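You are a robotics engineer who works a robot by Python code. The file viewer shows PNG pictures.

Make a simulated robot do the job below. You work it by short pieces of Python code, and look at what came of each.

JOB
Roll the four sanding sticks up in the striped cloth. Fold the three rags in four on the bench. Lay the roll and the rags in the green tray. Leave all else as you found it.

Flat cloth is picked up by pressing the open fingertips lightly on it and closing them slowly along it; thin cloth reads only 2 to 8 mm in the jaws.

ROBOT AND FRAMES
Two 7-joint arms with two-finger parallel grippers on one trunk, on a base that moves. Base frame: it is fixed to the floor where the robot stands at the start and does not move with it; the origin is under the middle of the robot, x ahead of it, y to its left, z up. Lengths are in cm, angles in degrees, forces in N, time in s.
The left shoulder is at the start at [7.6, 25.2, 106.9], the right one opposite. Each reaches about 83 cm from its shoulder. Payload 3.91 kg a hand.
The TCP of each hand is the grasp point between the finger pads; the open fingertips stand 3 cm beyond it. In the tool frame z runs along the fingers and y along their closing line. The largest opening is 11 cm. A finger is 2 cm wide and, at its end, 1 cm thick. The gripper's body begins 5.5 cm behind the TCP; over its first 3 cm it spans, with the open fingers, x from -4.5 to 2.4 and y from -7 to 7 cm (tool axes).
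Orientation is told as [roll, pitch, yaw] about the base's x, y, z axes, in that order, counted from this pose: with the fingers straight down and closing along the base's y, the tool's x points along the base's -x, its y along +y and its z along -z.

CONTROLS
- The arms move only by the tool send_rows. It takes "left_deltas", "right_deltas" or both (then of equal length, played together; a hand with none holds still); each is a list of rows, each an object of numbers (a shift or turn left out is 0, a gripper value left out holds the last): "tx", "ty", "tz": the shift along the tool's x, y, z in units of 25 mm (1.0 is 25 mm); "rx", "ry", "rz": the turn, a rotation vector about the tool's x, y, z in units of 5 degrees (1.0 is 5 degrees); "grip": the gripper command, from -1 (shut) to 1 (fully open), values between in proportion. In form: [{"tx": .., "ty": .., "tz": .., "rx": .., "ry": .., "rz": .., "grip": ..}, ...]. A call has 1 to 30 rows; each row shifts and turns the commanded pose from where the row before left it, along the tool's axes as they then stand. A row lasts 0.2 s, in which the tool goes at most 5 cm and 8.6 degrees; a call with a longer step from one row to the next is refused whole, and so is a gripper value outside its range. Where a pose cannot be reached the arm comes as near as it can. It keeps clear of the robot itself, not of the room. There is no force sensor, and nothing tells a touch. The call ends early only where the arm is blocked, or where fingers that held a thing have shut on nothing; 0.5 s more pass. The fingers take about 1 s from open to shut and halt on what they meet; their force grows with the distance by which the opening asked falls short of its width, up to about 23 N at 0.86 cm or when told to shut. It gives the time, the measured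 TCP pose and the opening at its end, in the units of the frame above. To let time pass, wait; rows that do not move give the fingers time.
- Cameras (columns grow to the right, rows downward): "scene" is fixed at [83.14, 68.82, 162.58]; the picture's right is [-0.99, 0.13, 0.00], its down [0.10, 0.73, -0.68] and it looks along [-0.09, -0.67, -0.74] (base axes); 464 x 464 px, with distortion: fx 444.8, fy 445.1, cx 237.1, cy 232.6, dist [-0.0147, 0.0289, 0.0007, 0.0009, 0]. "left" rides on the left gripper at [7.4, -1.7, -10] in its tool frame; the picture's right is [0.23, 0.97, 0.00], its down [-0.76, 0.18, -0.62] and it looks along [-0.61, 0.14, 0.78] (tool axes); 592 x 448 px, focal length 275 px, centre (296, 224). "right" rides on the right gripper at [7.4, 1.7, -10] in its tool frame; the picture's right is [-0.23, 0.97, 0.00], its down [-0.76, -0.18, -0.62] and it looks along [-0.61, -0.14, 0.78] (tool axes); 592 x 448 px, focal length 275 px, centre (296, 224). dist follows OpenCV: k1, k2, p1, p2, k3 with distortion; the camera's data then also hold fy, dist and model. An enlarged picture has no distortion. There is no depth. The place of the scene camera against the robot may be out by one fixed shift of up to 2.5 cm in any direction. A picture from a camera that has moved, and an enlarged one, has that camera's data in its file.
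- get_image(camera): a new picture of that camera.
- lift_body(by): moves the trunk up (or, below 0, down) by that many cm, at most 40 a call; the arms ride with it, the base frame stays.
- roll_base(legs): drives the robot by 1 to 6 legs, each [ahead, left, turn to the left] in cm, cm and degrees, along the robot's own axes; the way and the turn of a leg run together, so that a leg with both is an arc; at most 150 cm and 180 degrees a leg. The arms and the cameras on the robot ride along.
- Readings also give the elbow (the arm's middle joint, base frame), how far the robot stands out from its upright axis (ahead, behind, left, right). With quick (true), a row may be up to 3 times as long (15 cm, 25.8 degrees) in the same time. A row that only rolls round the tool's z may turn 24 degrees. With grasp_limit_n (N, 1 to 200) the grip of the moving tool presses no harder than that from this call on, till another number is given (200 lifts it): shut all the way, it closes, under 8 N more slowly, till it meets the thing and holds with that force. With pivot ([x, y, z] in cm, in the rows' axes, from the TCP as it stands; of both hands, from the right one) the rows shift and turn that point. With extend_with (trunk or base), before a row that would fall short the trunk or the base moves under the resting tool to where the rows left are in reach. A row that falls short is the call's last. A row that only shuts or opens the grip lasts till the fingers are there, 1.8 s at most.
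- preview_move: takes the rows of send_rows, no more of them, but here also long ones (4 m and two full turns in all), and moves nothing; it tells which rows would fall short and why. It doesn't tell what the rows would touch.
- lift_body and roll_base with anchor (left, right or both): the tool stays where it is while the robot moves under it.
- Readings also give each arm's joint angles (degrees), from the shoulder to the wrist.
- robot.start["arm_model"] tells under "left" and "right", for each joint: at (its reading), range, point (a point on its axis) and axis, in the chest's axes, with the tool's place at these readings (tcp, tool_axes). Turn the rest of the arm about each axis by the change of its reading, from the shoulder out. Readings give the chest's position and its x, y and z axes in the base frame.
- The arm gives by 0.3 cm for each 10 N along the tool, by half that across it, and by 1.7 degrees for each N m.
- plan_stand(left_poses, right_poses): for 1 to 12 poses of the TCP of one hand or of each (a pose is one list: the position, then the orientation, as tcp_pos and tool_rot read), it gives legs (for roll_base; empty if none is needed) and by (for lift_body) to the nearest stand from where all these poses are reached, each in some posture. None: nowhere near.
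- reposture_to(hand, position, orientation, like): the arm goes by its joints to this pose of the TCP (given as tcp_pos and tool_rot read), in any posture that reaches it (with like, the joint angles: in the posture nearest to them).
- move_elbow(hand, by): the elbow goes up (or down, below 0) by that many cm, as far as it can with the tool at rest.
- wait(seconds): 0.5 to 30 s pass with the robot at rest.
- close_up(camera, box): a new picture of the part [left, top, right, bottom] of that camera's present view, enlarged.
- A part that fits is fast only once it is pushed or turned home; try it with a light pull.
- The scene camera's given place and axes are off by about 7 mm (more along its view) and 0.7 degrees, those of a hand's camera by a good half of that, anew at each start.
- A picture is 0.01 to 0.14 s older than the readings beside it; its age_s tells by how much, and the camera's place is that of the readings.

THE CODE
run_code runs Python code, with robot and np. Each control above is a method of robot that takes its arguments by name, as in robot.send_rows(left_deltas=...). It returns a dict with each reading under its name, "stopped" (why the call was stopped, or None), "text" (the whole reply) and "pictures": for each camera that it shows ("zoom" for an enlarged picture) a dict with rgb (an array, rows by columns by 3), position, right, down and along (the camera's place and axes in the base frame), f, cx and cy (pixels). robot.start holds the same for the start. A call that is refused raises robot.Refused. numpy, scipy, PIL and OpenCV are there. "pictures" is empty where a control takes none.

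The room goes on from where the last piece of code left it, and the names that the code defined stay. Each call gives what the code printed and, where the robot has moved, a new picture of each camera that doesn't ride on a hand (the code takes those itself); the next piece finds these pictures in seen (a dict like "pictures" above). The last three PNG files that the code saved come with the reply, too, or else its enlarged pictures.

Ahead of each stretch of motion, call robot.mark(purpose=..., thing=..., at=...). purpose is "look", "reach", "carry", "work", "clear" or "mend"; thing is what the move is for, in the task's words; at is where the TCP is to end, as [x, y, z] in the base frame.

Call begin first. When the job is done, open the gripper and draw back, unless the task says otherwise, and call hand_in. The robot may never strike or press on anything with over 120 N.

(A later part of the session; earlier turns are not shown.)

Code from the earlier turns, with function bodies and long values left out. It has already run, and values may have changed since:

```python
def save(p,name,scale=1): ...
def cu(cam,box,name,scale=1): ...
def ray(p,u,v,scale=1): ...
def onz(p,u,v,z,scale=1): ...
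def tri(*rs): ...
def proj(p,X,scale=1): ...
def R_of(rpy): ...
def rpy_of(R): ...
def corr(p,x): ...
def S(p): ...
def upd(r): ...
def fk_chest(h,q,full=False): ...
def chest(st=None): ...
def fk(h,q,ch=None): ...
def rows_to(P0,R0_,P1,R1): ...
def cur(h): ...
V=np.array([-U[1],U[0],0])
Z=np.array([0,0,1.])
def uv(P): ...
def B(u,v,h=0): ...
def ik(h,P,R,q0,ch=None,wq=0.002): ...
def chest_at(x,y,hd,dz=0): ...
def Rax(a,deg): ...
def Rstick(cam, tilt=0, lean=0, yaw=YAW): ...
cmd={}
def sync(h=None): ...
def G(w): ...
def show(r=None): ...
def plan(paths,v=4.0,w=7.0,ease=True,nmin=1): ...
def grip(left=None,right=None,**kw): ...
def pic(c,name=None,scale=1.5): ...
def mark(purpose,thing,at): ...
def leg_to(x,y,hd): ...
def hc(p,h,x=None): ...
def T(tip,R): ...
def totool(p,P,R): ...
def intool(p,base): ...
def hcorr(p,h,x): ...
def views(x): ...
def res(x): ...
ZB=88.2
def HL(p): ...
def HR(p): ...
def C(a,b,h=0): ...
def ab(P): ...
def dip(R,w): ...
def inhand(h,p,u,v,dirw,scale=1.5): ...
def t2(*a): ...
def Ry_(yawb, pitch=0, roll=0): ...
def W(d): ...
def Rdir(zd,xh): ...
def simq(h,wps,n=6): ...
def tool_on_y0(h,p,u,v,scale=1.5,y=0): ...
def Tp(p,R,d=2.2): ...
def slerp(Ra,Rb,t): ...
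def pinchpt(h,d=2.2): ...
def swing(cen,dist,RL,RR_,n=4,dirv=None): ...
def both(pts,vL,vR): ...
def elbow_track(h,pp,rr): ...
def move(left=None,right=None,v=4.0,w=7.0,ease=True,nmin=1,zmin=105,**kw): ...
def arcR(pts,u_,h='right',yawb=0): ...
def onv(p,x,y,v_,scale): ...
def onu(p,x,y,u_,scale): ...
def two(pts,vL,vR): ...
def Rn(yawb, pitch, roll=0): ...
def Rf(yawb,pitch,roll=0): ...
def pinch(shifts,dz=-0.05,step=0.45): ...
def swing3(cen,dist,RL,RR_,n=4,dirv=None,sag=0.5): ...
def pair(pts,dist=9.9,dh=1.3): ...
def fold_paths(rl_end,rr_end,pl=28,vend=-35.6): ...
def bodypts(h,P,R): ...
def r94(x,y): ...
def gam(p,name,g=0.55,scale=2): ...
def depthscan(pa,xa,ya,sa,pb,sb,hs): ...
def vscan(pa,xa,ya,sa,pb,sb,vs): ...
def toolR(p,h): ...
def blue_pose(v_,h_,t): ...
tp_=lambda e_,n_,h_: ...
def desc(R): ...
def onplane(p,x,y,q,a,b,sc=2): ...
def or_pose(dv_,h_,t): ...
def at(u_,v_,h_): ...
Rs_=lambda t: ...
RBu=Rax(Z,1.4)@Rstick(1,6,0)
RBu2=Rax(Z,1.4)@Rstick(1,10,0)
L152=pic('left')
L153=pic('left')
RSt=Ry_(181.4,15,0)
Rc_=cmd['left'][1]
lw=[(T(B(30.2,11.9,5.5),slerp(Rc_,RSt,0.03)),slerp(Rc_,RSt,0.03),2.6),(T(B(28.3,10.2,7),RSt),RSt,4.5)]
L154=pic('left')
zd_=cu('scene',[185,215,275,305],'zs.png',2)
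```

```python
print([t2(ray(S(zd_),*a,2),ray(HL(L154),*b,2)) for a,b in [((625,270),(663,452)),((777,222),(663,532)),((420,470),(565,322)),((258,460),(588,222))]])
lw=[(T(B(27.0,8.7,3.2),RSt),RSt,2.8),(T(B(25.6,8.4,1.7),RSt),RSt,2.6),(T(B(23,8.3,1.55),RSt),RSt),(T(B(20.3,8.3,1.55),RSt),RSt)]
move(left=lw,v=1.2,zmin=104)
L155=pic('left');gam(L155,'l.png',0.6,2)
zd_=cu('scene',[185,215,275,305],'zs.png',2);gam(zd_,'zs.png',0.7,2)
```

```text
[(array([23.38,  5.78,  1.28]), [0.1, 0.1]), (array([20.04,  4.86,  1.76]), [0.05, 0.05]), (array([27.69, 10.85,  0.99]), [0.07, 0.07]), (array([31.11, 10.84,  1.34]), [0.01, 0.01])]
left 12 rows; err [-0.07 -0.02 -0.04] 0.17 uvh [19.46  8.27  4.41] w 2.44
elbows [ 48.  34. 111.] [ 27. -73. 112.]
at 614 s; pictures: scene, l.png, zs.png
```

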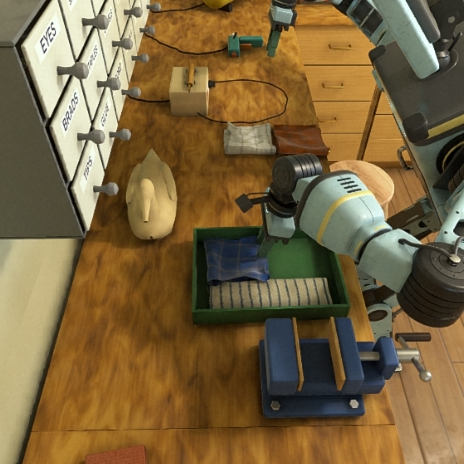

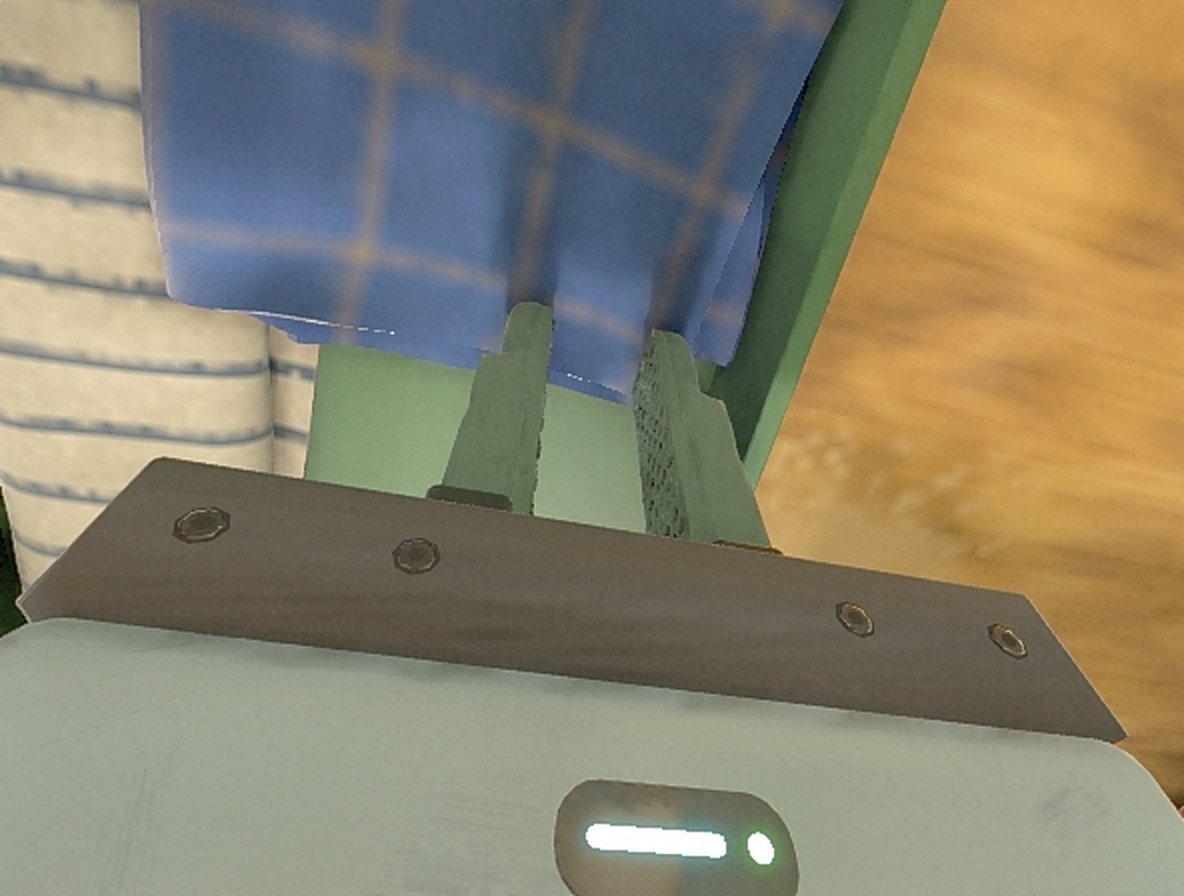

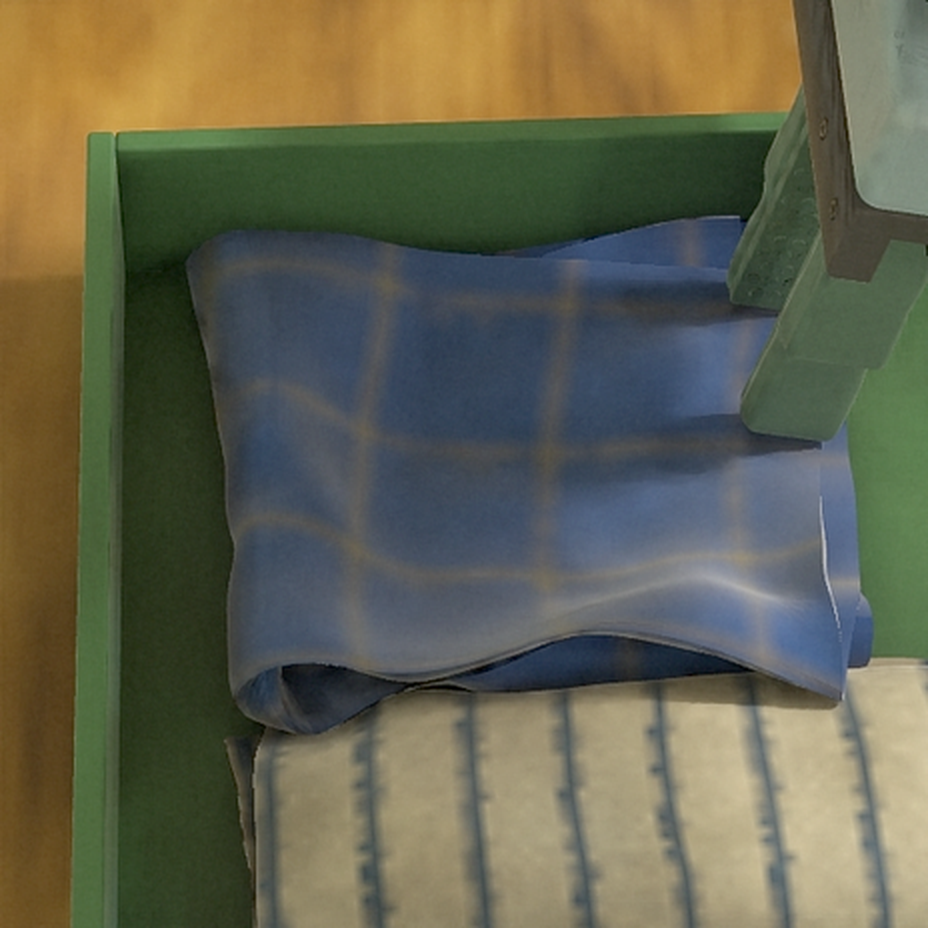

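```python
ROr=Ry_(180,8,-6)
R_b=slerp(RSt,ROr,0.6)
lw=[(T(B(19.3,8.3,6.5),RSt),RSt,2.8),(T(B(14,-6,9),R_b),R_b,3.5),(T(B(6.8,-26.3,6.5),ROr),ROr,4.0)]
if move(left=lw+[(T(B(6.6,-27.2,0.3),ROr),ROr,4.0),(T(B(6.6,-29,0.3),ROr),ROr),(T(B(6.6,-30,6),ROr),ROr),(T(B(8,-29,14),ROr),ROr)],dry=True):
    mark('reach','orange rag',T(B(6.6,-27.2,0.3),ROr))
    move(left=lw,v=3.8,zmin=104)
    L156=pic('left');gam(L156,'l.png',0.7,2)
    zd_=cu('scene',[185,215,275,305],'zs.png',2);gam(zd_,'zs.png',0.7,2)
```

```text
left elbow min z 112.7 end [ 55.   3. 121.] q [146.   0. -83.  98. -74.  88. 100.]
PREVIEW 19 rows: every row is in reach
left 13 rows; err [ 0.  -0.  -0.1] 0.1 uvh [  6.39 -25.99   9.35] w 4.03
elbows [ 56.   5. 118.] [ 27. -73. 112.]
at 617 s; pictures: scene, l.png, zs.png
```

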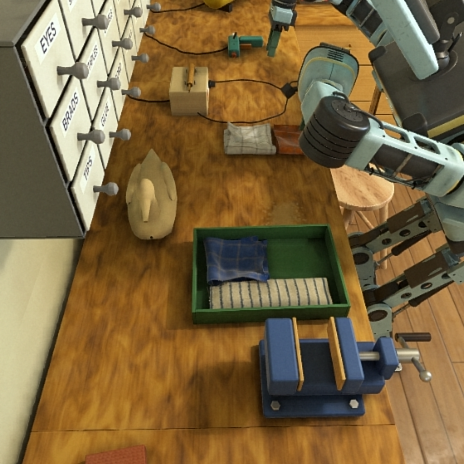

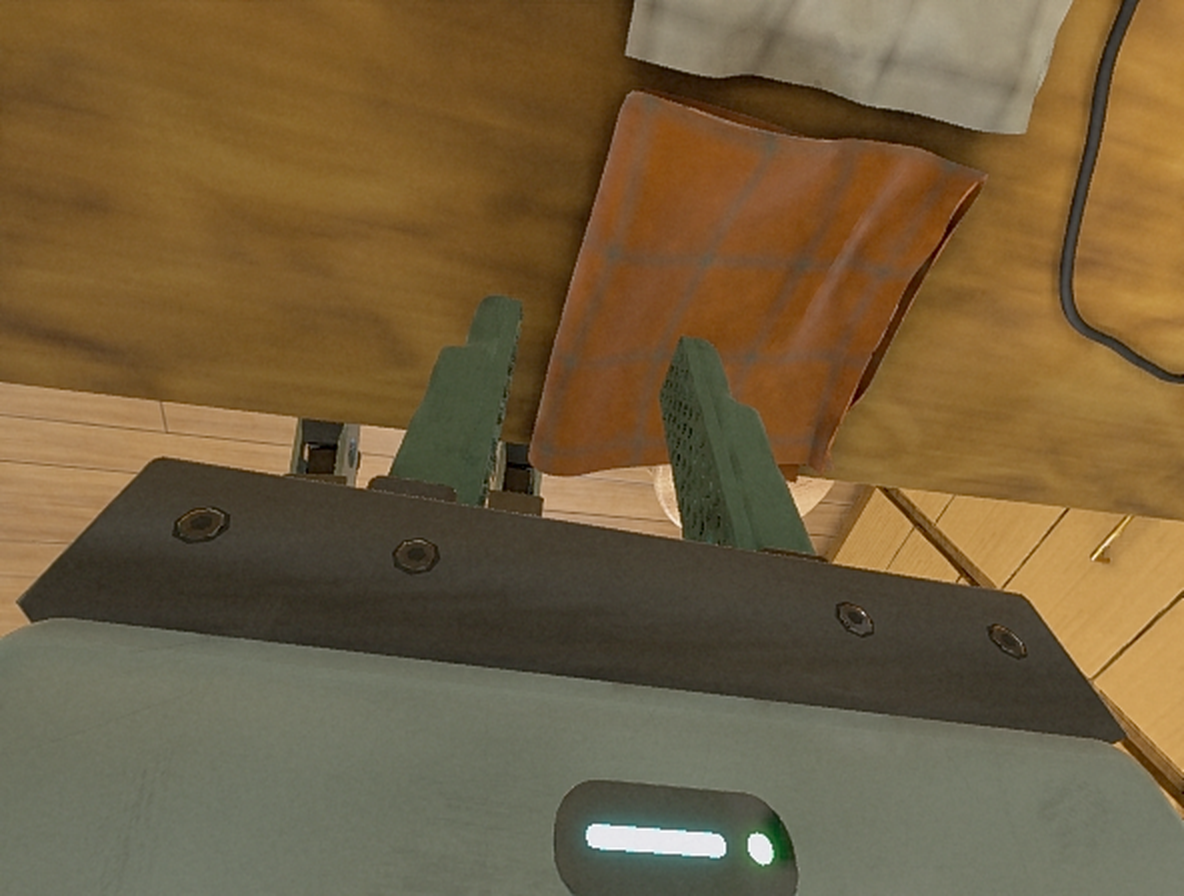

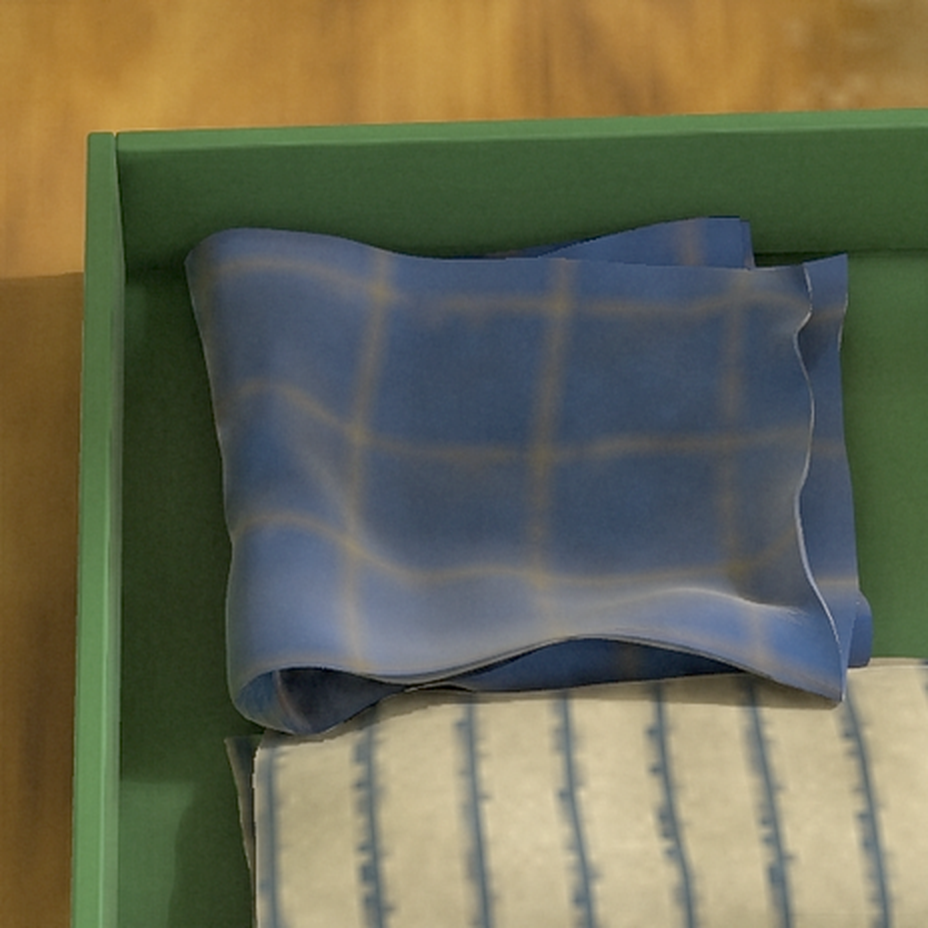

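```python
E=[uv(onz(HL(L156),*xy,ZB+1.1,2)).round(2) for xy in [(628,95),(590,215),(556,335),(528,455)]];print(E)
print('end',[uv(onz(HL(L156),*xy,ZB+0.8,2)).round(2).tolist() for xy in [(988,176),(900,320),(828,470)]])
ve=np.interp(6.4,[e[0] for e in E[::-1]],[e[1] for e in E[::-1]]);print(ve)
ROr=Ry_(178,8,-6)
move(left=[(T(B(6.4,ve+0.45-2.0,2.8),ROr),ROr,4.0),(T(B(6.4,ve+0.45-2.0,0.36),ROr),ROr,4.0)],v=1.8,zmin=104)
zl=cu('left',[180,60,440,255],'zl0.png',2);gam(zl,'zl0.png',0.7,1.5)
print(uv(cur('left')[0]+3*cur('left')[1][:,2]))
```

```text
[array([ 12.67, -26.68,   1.1 ]), array([  9.25, -26.26,   1.1 ]), array([  5.1 , -25.89,   1.1 ]), array([ -0.08, -25.67,   1.1 ])]
end [[13.07, -39.69, 0.8], [7.78, -39.14, 0.8], [0.65, -39.36, 0.8]]
-26.005903614457832
left 6 rows; err [-0.03 -0.    0.05] 0.33 uvh [  5.95 -27.25   3.36] w 4.03
elbows [ 57.   3. 116.] [ 27. -73. 112.]
[  6.36 -27.55   0.4 ]
at 618 s; pictures: scene, zl0.png
```

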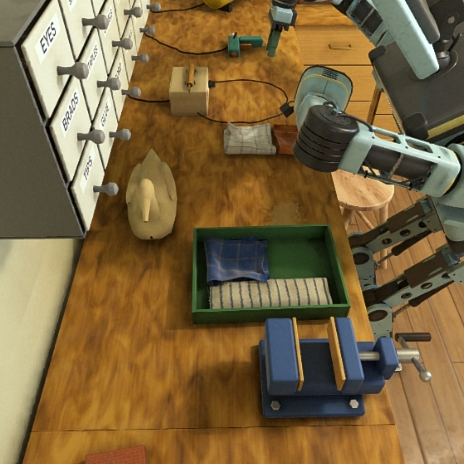

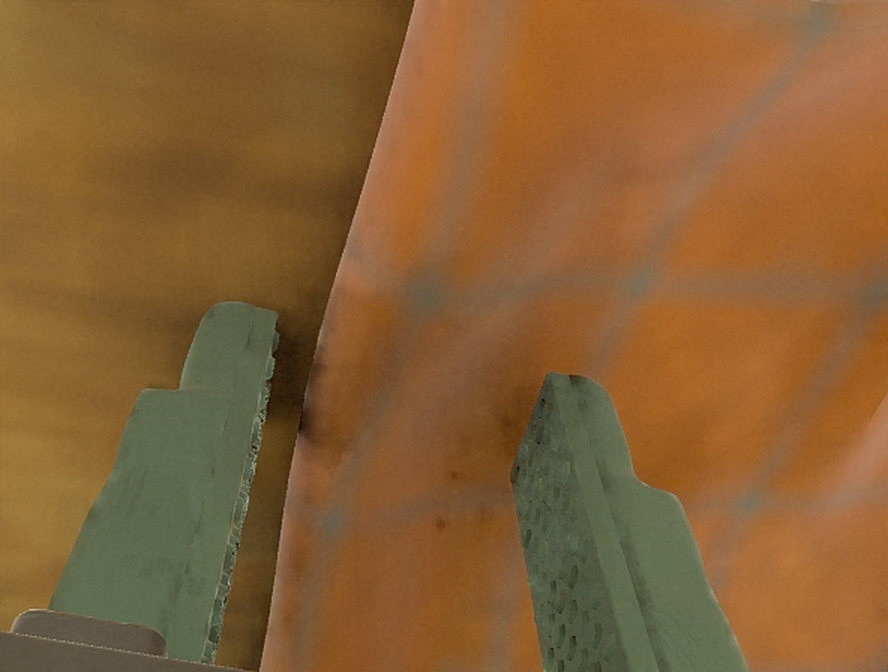

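```python
pinch({'left':-1.75*V},dz=-0.1)
L157=pic('left');gam(L157,'l.png',0.7,2)
```

```text
left err [-0.02  0.07  0.15] w 0.78 None
at 620 s; pictures: scene, l.png
```

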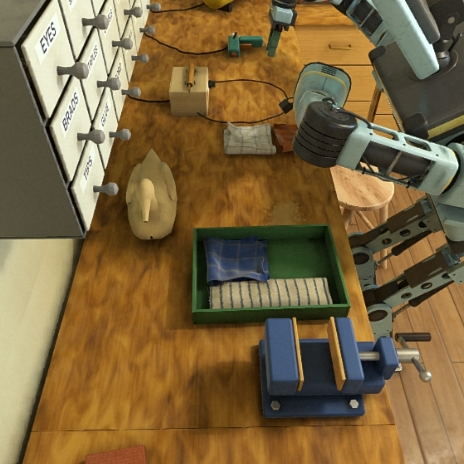

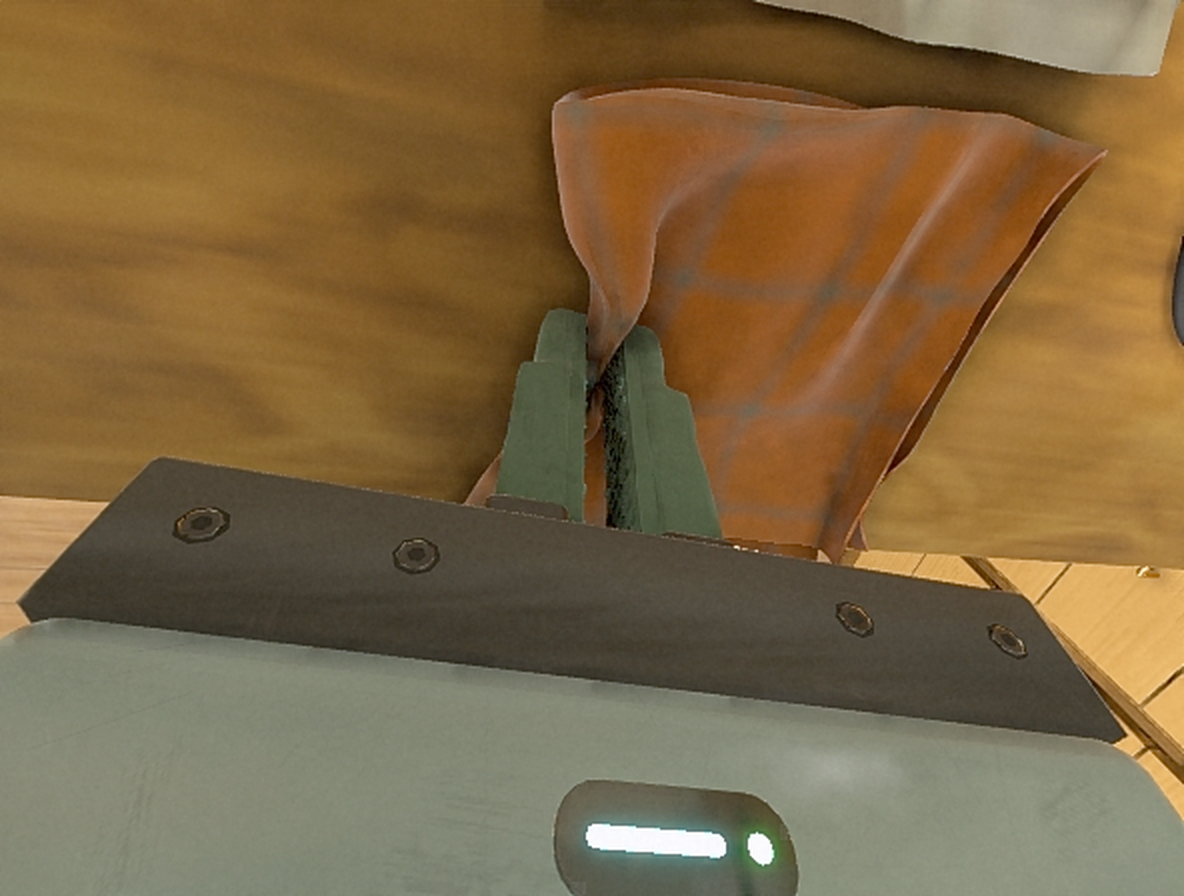

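```python
ROu=Rax(Z,0.5)@Rstick(1,3,0);ROu2=Rax(Z,0.5)@Rstick(1,-4,0)
Rc_=cmd['left'][1];Rs_=lambda t: slerp(Rc_,ROu,t)
lw=[(T(B(6.4,-29.6,4),Rc_),Rc_),(T(B(6.6,-29,10.5),Rc_),Rc_),(T(B(9.5,-21,16),Rs_(0.12)),Rs_(0.12)),(T(B(19,-4,17.3),Rs_(0.6)),Rs_(0.6)),(T(B(26,11.3,16.3),ROu),ROu)]
lw2=[(T(B(25,11.3,12.5),ROu),ROu),(T(B(20,11.2,8.5),ROu),ROu),(T(B(14,11.1,5),ROu2),ROu2),(T(B(8.2,11.0,1.7),ROu2),ROu2)]
if move(left=lw+lw2,dry=True):
    mark('carry','orange rag',lw2[-1][0])
    move(left=lw,v=2.8,w=6.5,zmin=104)
    L158=pic('left');gam(L158,'l.png',0.7,2)
    zd_=cu('scene',[170,170,300,300],'zs.png',2);gam(zd_,'zs.png',0.7,2)
```

```text
left elbow min z 111.7 end [ 43.  37. 112.] q [ 142.   67. -104.  129.  -77.   91.  151.]
PREVIEW 25 rows: every row is in reach
left 23 rows; err [-0.03 -0.01  0.01] 0.3 uvh [25.81 11.28 19.31] w 0.33
elbows [ 51.  28. 118.] [ 27. -73. 112.]
at 625 s; pictures: scene, l.png, zs.png
```

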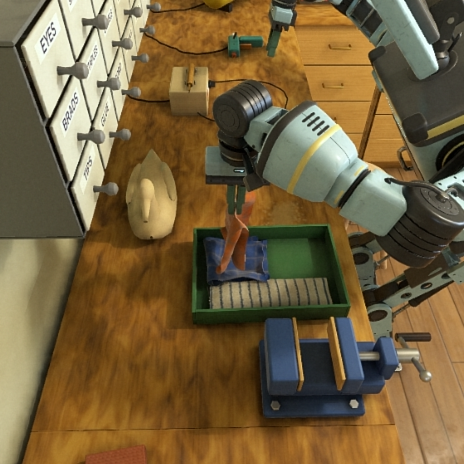

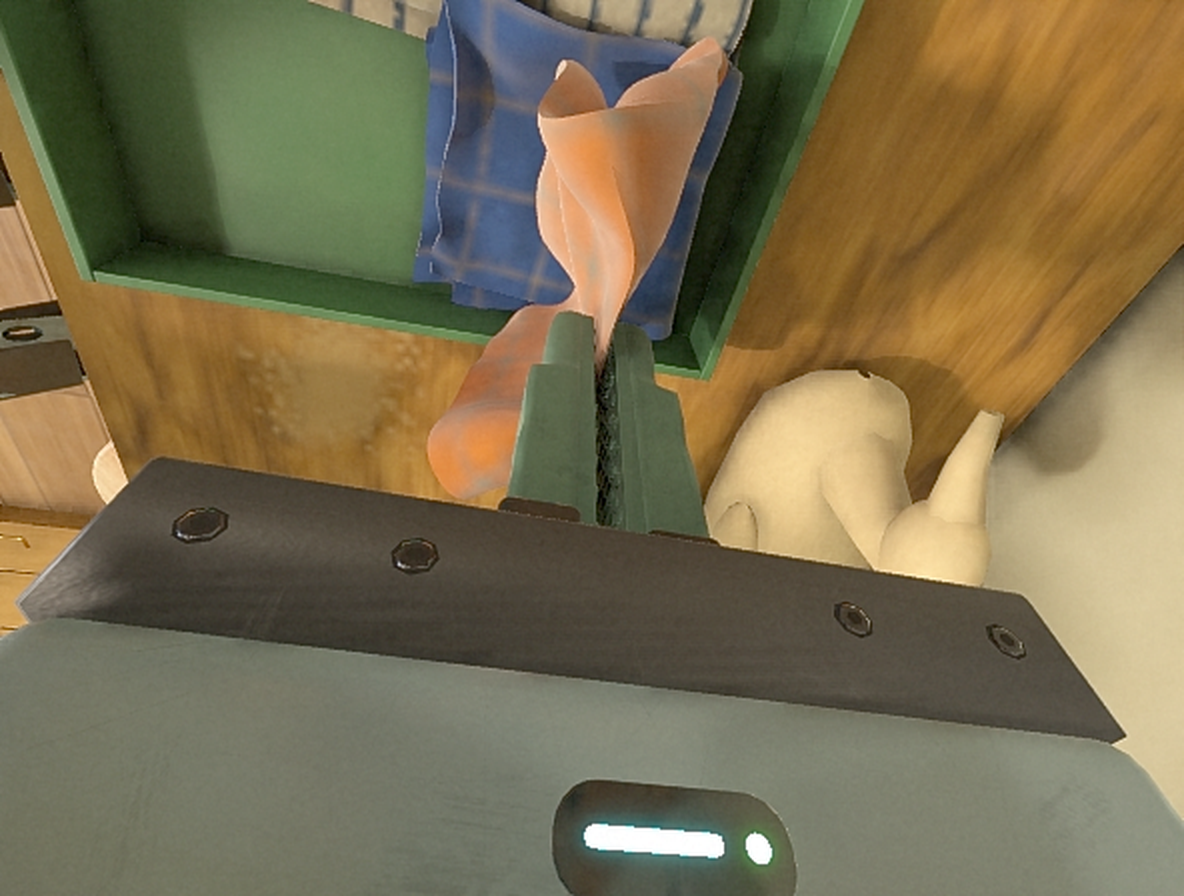

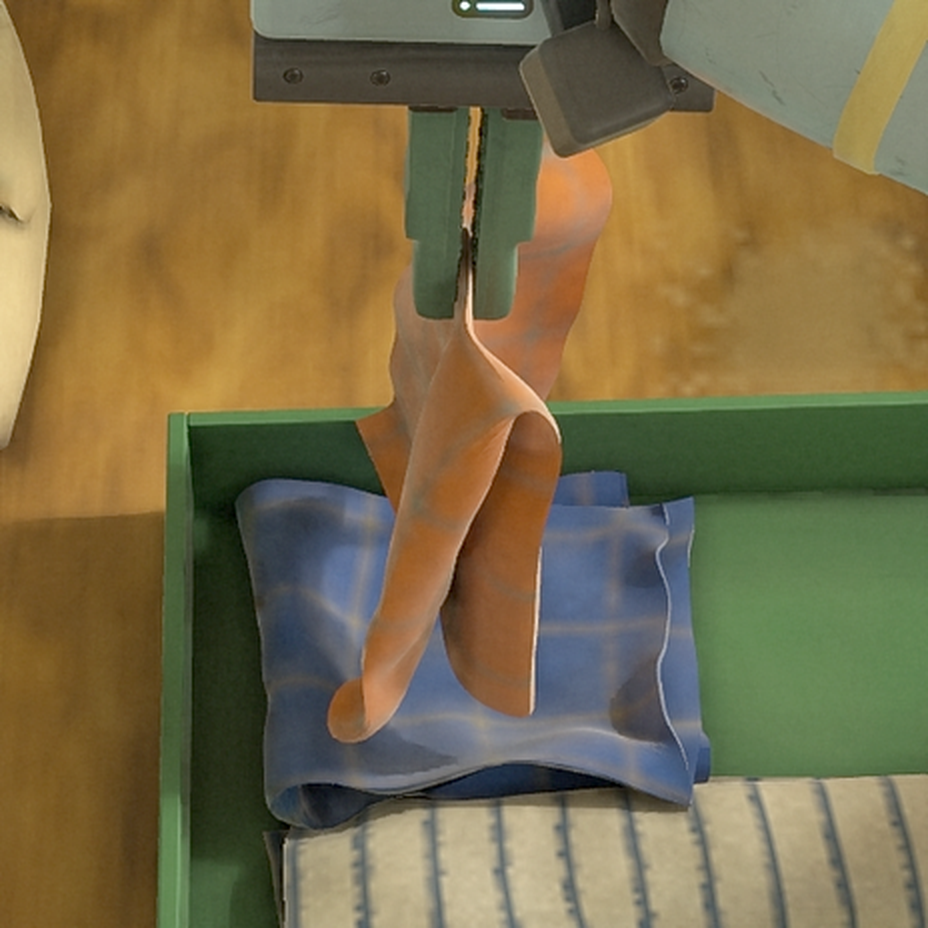

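```python
print(t2(ray(S(zd_),530,714,2),ray(HL(L158),563,62,2)),t2(ray(S(zd_),345,720,2),ray(HL(L158),712,45,2)))
for vv in (4,5,6): print(vv,[onv(S(zd_),*xy,vv,2).round(1).tolist() for xy in [(356,420),(605,170)]],[onv(HL(L158),*xy,vv,2).round(1).tolist() for xy in [(440,470),(520,308)]])
print('blue',[uv(onz(S(zd_),*xy,ZB+1.0,2)).round(1).tolist() for xy in [(693,497),(708,770),(240,497),(275,810)]])
```

```text
(array([24.09, 16.34,  4.72]), [0.01, 0.01]) (array([29.02, 18.01,  6.63]), [0.21, 0.21])
4 [[29.0, 4.0, 3.6], [21.7, 4.0, 13.9]] [[21.9, 4.0, 13.9], [24.1, 4.0, -0.6]]
5 [[28.9, 5.0, 4.7], [21.8, 5.0, 14.8]] [[22.0, 5.0, 15.0], [24.1, 5.0, 1.5]]
6 [[28.9, 6.0, 5.7], [21.9, 6.0, 15.8]] [[22.1, 6.0, 16.1], [24.0, 6.0, 3.6]]
blue [[18.5, 5.1, 1.0], [18.8, 15.6, 1.0], [32.6, 4.8, 1.0], [31.3, 16.8, 1.0]]
at 625 s; pictures: none, as the robot has not moved
```

```python
lw=[(T(B(25.7,11.5,13.2),ROu),ROu),(T(B(23.6,11.55,11.1),ROu),ROu),(T(B(19,11.55,7.8),ROu),ROu),(T(B(13.8,11.5,4.8),ROu2),ROu2),(T(B(10.2,11.5,3.1),ROu2),ROu2)]
move(left=lw,v=1.6,w=6,zmin=104)
L159=pic('left');gam(L159,'l.png',0.7,2)
zd_=cu('scene',[215,200,345,320],'zs.png',2);gam(zd_,'zs.png',0.7,2)
```

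```text
left 16 rows; err [ 0.02 -0.04 -0.04] 0.1 uvh [10.43 11.46  6.05] w 0.33
elbows [ 44.  36. 112.] [ 27. -73. 112.]
at 629 s; pictures: scene, l.png, zs.png
```

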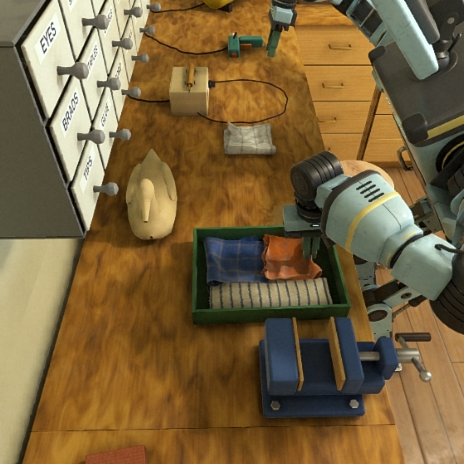

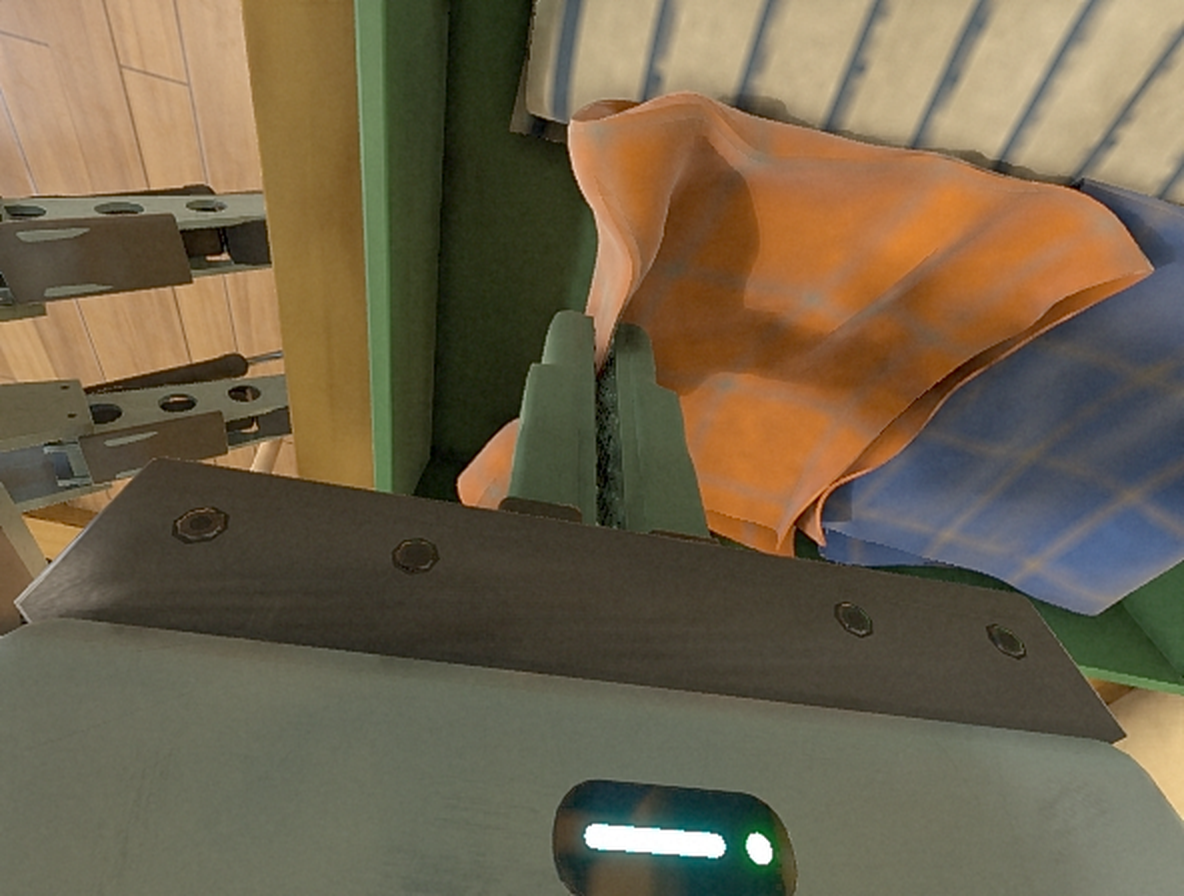

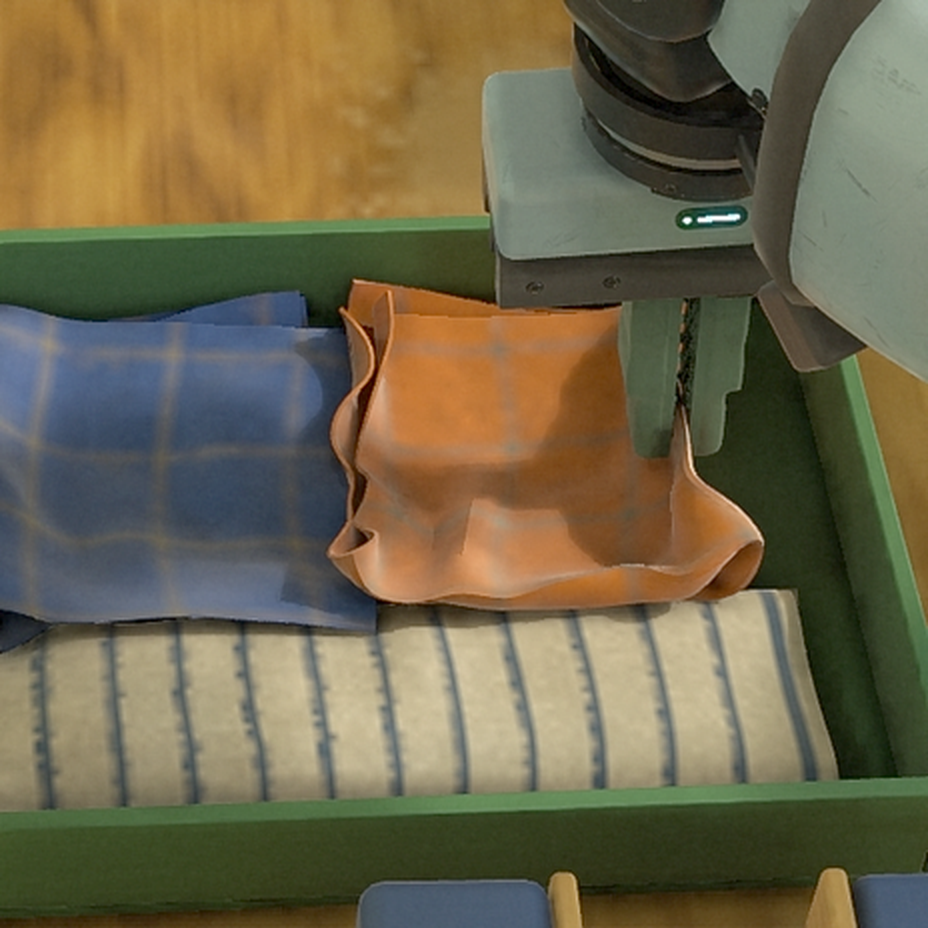

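```python
move(left=[(T(B(9.0,11.5,2.2),ROu2),ROu2),(T(B(8.5,11.5,1.75),ROu2),ROu2)],v=1.2,zmin=104)
mark('clear','orange rag',T(B(9,11.5,7),ROu2))
move(left=[(T(B(8.9,11.5,1.8),ROu2),ROu2,2.6)],nmin=4,ease=False,zmin=104)
RSt2=Ry_(181.4,-8,0)
Rc_=cmd['left'][1]
lw=[(T(B(9.0,11.5,6),slerp(Rc_,RSt2,0.03)),slerp(Rc_,RSt2,0.03),2.6),(T(B(12,10.5,7.3),RSt2),RSt2,3.4)]
move(left=lw,v=2.2,w=7.5,zmin=104)
L160=pic('left');gam(L160,'l.png',0.7,2)
zd_=cu('scene',[235,215,335,315],'zs.png',2);gam(zd_,'zs.png',0.7,2)
```

```text
left 4 rows; err [ 0.08 -0.07  0.15] 0.33 uvh [ 8.79 11.44  4.89] w 0.33
elbows [ 43.  37. 112.] [ 27. -73. 112.]
left 4 rows; err [-0.02 -0.05 -0.04] 0.14 uvh [ 9.09 11.45  4.75] w 2.55
elbows [ 43.  37. 112.] [ 27. -73. 112.]
left 16 rows; err [ 0.02  0.04 -0.  ] 0.22 uvh [12.43 10.54 10.27] w 3.44
elbows [ 46.  34. 113.] [ 27. -73. 112.]
at 635 s; pictures: scene, l.png, zs.png
```

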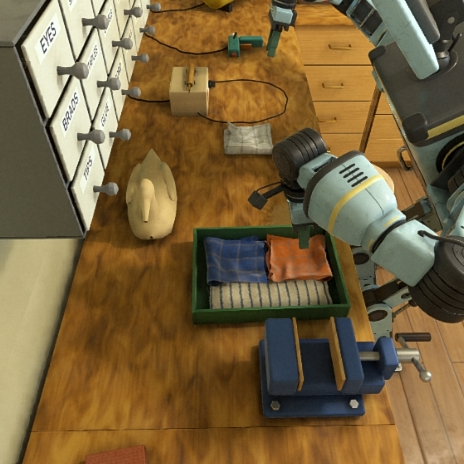

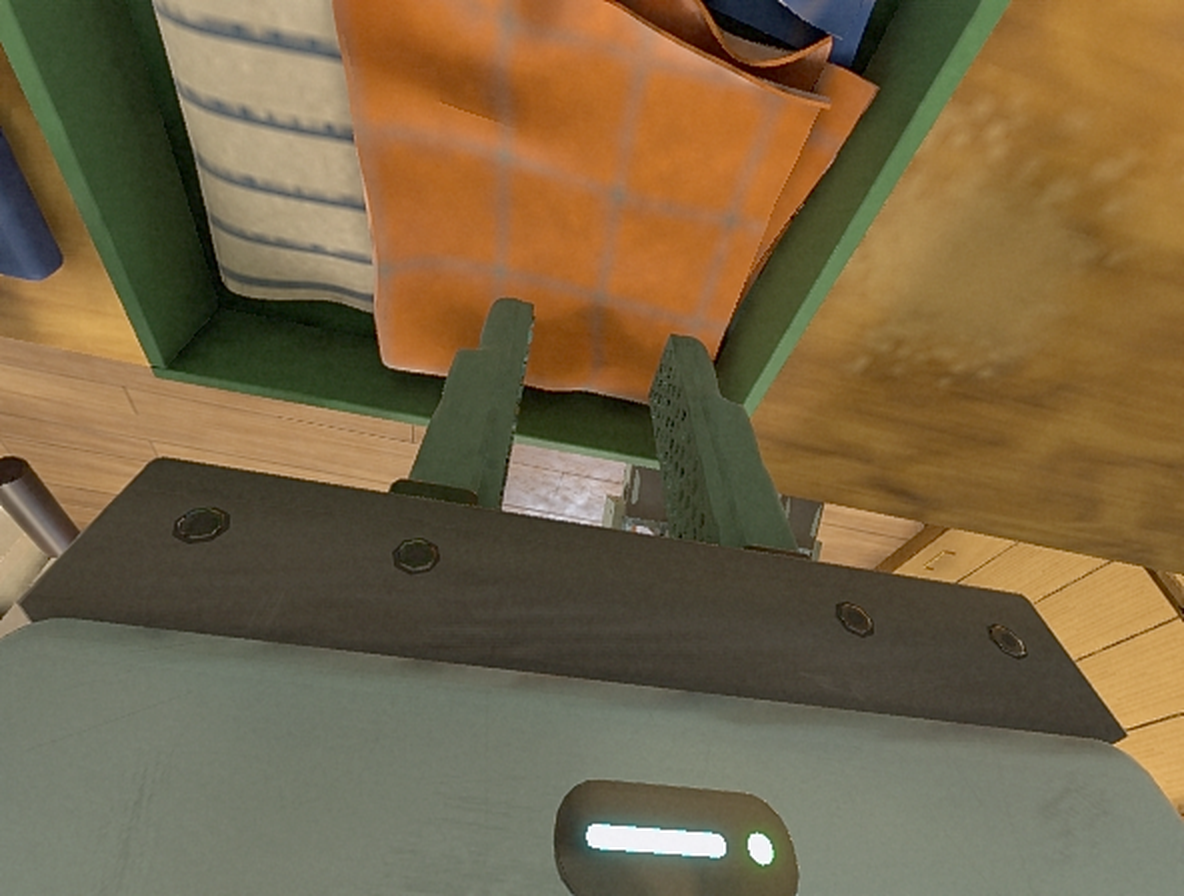

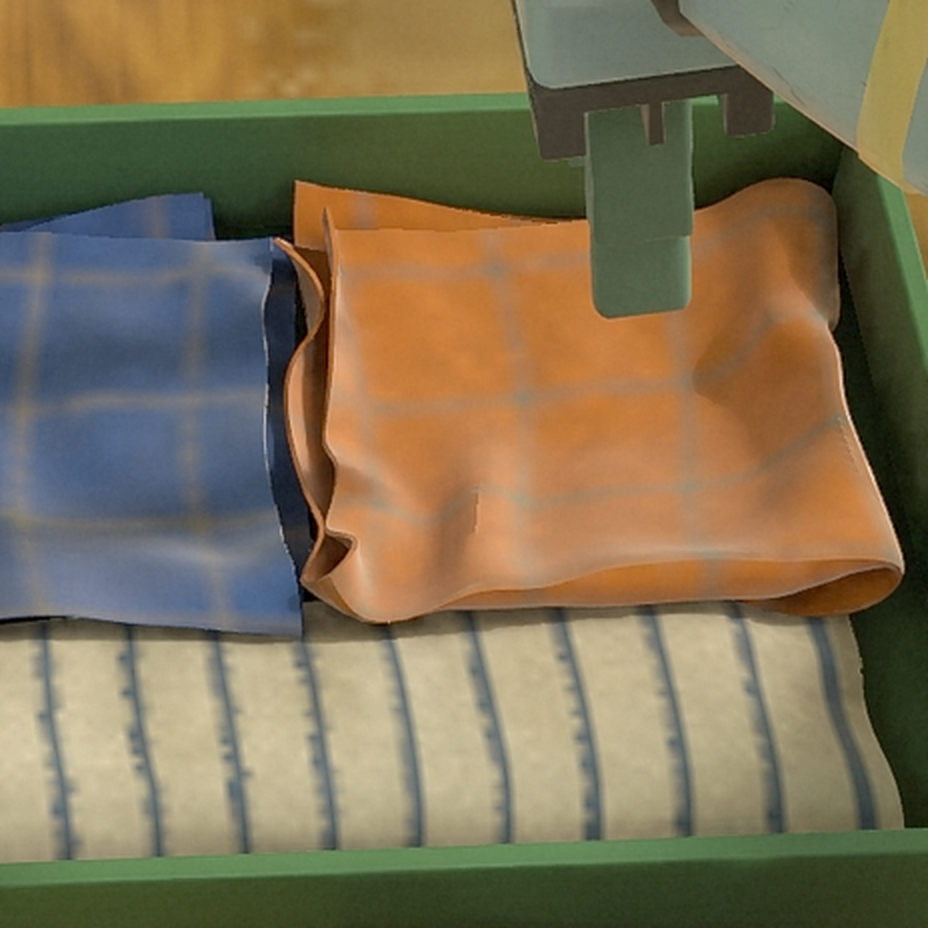

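```python
print([t2(ray(S(zd_),*a,2),ray(HL(L160),*b,2)) for a,b in [((327,208),(829,105)),((275,240),(831,37)),((296,182),(879,89)),((524,399),(618,197)),((495,268),(733,220))]])
mark('work','orange rag',T(B(18.2,9.3,1.6),RSt2))
lw=[(T(B(13.0,9.5,3.2),RSt2),RSt2,3.4),(T(B(14.4,9.3,1.7),RSt2),RSt2),(T(B(16.5,9.3,1.55),RSt2),RSt2),(T(B(18.3,9.3,1.6),RSt2),RSt2)]
move(left=lw,v=1.2,zmin=104)
zd_=cu('scene',[235,215,335,315],'zs0.png',2);gam(zd_,'zs0.png',0.7,1.5)
RGy=Ry_(180,6,-6)
lw=[(T(B(18.6,9.0,7),RSt2),RSt2),(T(B(20,-8,9),slerp(RSt2,RGy,0.6)),slerp(RSt2,RGy,0.6),3.8),(T(B(20.9,-26.5,6.5),RGy),RGy,4.0)]
if move(left=lw+[(T(B(20.9,-27.7,0.3),RGy),RGy),(T(B(20.9,-29.5,0.3),RGy),RGy),(T(B(20.9,-29.5,11),RGy),RGy)],dry=True):
    mark('reach','grey rag',T(B(20.9,-27.7,0.3),RGy))
    move(left=lw,v=3.8,zmin=104)
    L161=pic('left');gam(L161,'l.png',0.8,2)
    zd_=cu('scene',[190,210,345,325],'zs.png',2);gam(zd_,'zs.png',0.7,2)
```

```text
[(array([17.88,  6.  ,  2.79]), [0.08, 0.08]), (array([19.11,  6.54,  2.27]), [0.08, 0.08]), (array([18.48,  4.78,  2.36]), [0.1, 0.1]), (array([13.53, 10.41,  1.03]), [0.08, 0.08]), (array([13.86,  6.6 ,  1.26]), [0.05, 0.05])]
left 11 rows; err [-0.01 -0.04  0.03] 0.16 uvh [18.71  9.26  4.6 ] w 3.15
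elbows [ 50.  31. 111.] [ 27. -73. 112.]
left elbow min z 112.7 end [ 56.   1. 118.] q [141.  -3. -90.  73. -76.  87.  76.]
PREVIEW 17 rows: every row is in reach
left 13 rows; err [-0.03 -0.01 -0.02] 0.31 uvh [ 20.56 -26.2    9.45] w 4.03
elbows [ 57.   4. 116.] [ 27. -73. 112.]
at 641 s; pictures: scene, zs0.png, l.png, zs.png
```

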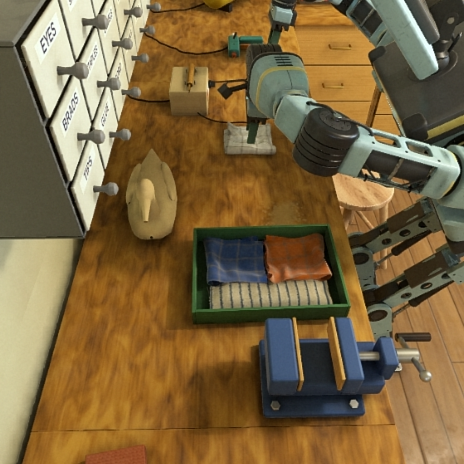

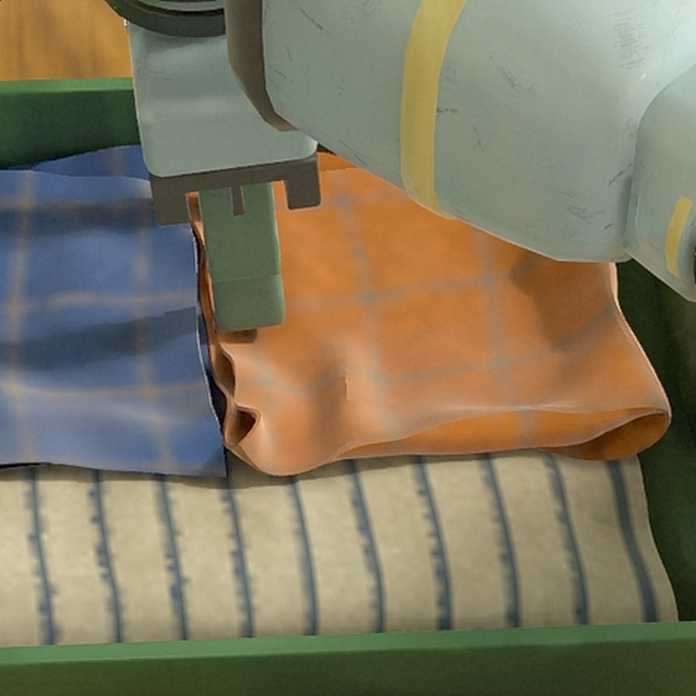

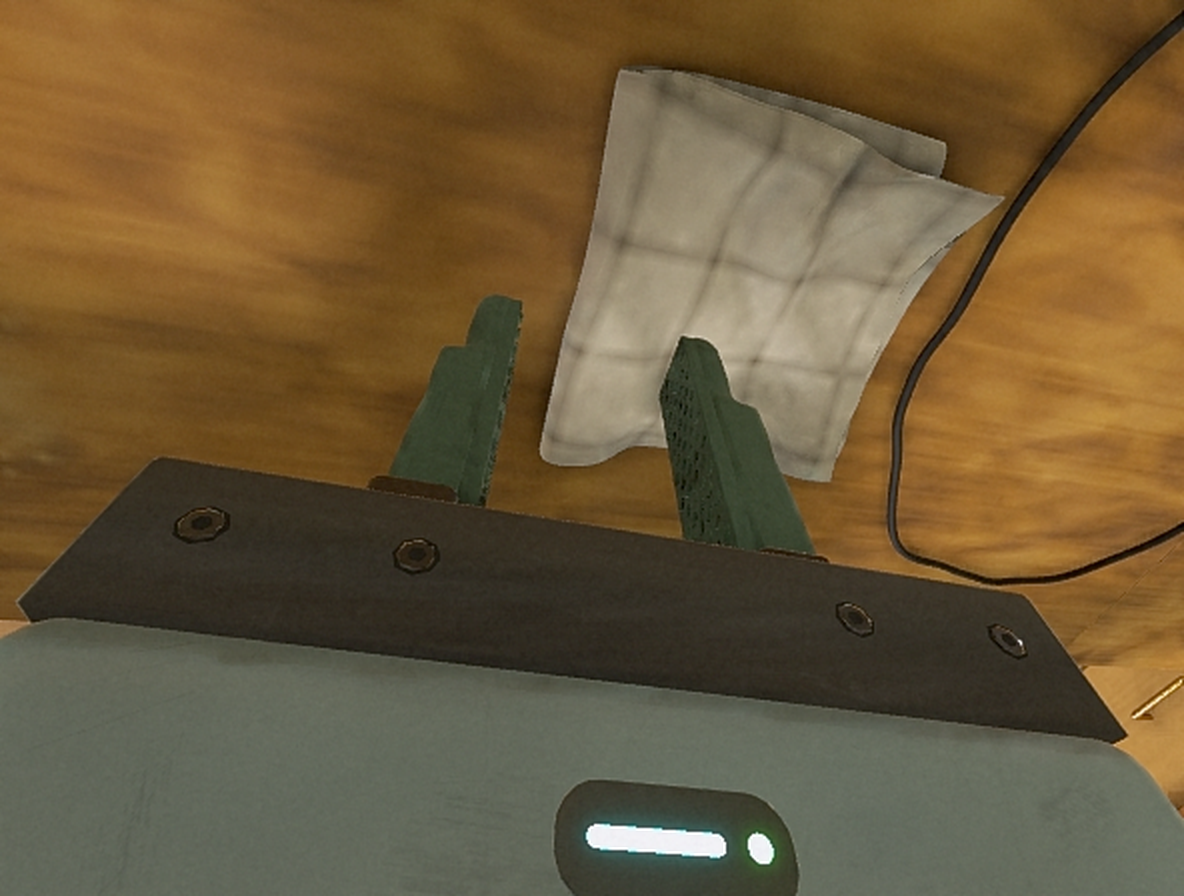

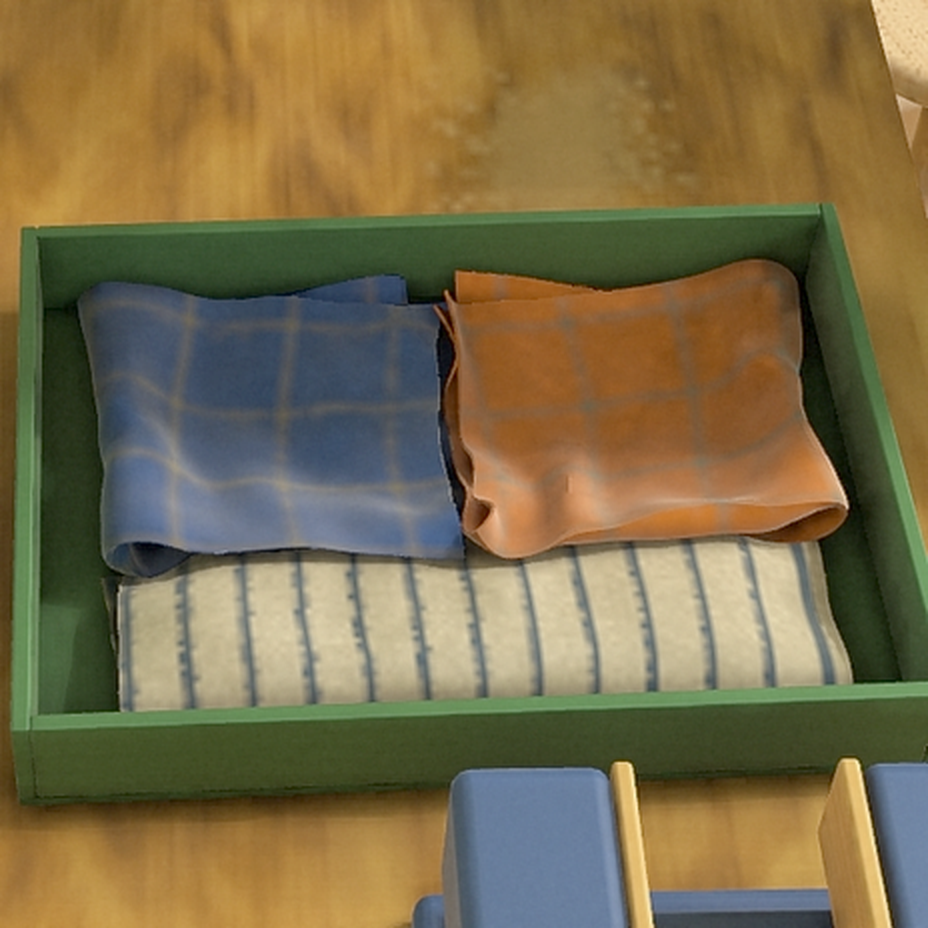

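```python
E=[uv(onz(HL(L161),*xy,ZB+1.0,2)).round(2) for xy in [(619,70),(594,215),(565,335),(539,450)]];print(E)
print('end',[uv(onz(HL(L161),*xy,ZB+0.6,2)).round(2).tolist() for xy in [(1003,198),(947,143),(885,345),(831,482)]])
uc=20.7
ve=np.interp(uc,[e[0] for e in E[::-1]],[e[1] for e in E[::-1]]);print(ve)
move(left=[(T(B(uc,ve+0.45-2.0,2.8),RGy),RGy,4.0),(T(B(uc,ve+0.45-2.0,0.3),RGy),RGy,4.0)],v=1.8,zmin=104)
zl=cu('left',[180,60,440,255],'zl0.png',2);gam(zl,'zl0.png',0.8,1.5)
print(uv(cur('left')[0]+3*cur('left')[1][:,2]))
```

```text
[array([ 27.06, -26.45,   1.  ]), array([ 23.13, -26.6 ,   1.  ]), array([ 18.92, -26.46,   1.  ]), array([ 13.8 , -26.36,   1.  ])]
end [[26.46, -40.92, 0.6], [27.54, -37.78, 0.6], [20.53, -39.46, 0.6], [13.58, -40.5, 0.6]]
-26.51919239904988
left 6 rows; err [-0.04 -0.03  0.09] 0.18 uvh [ 20.35 -27.8    3.36] w 4.03
elbows [ 58.   3. 112.] [ 27. -73. 112.]
[ 20.66 -28.1    0.39]
at 642 s; pictures: scene, zl0.png
```

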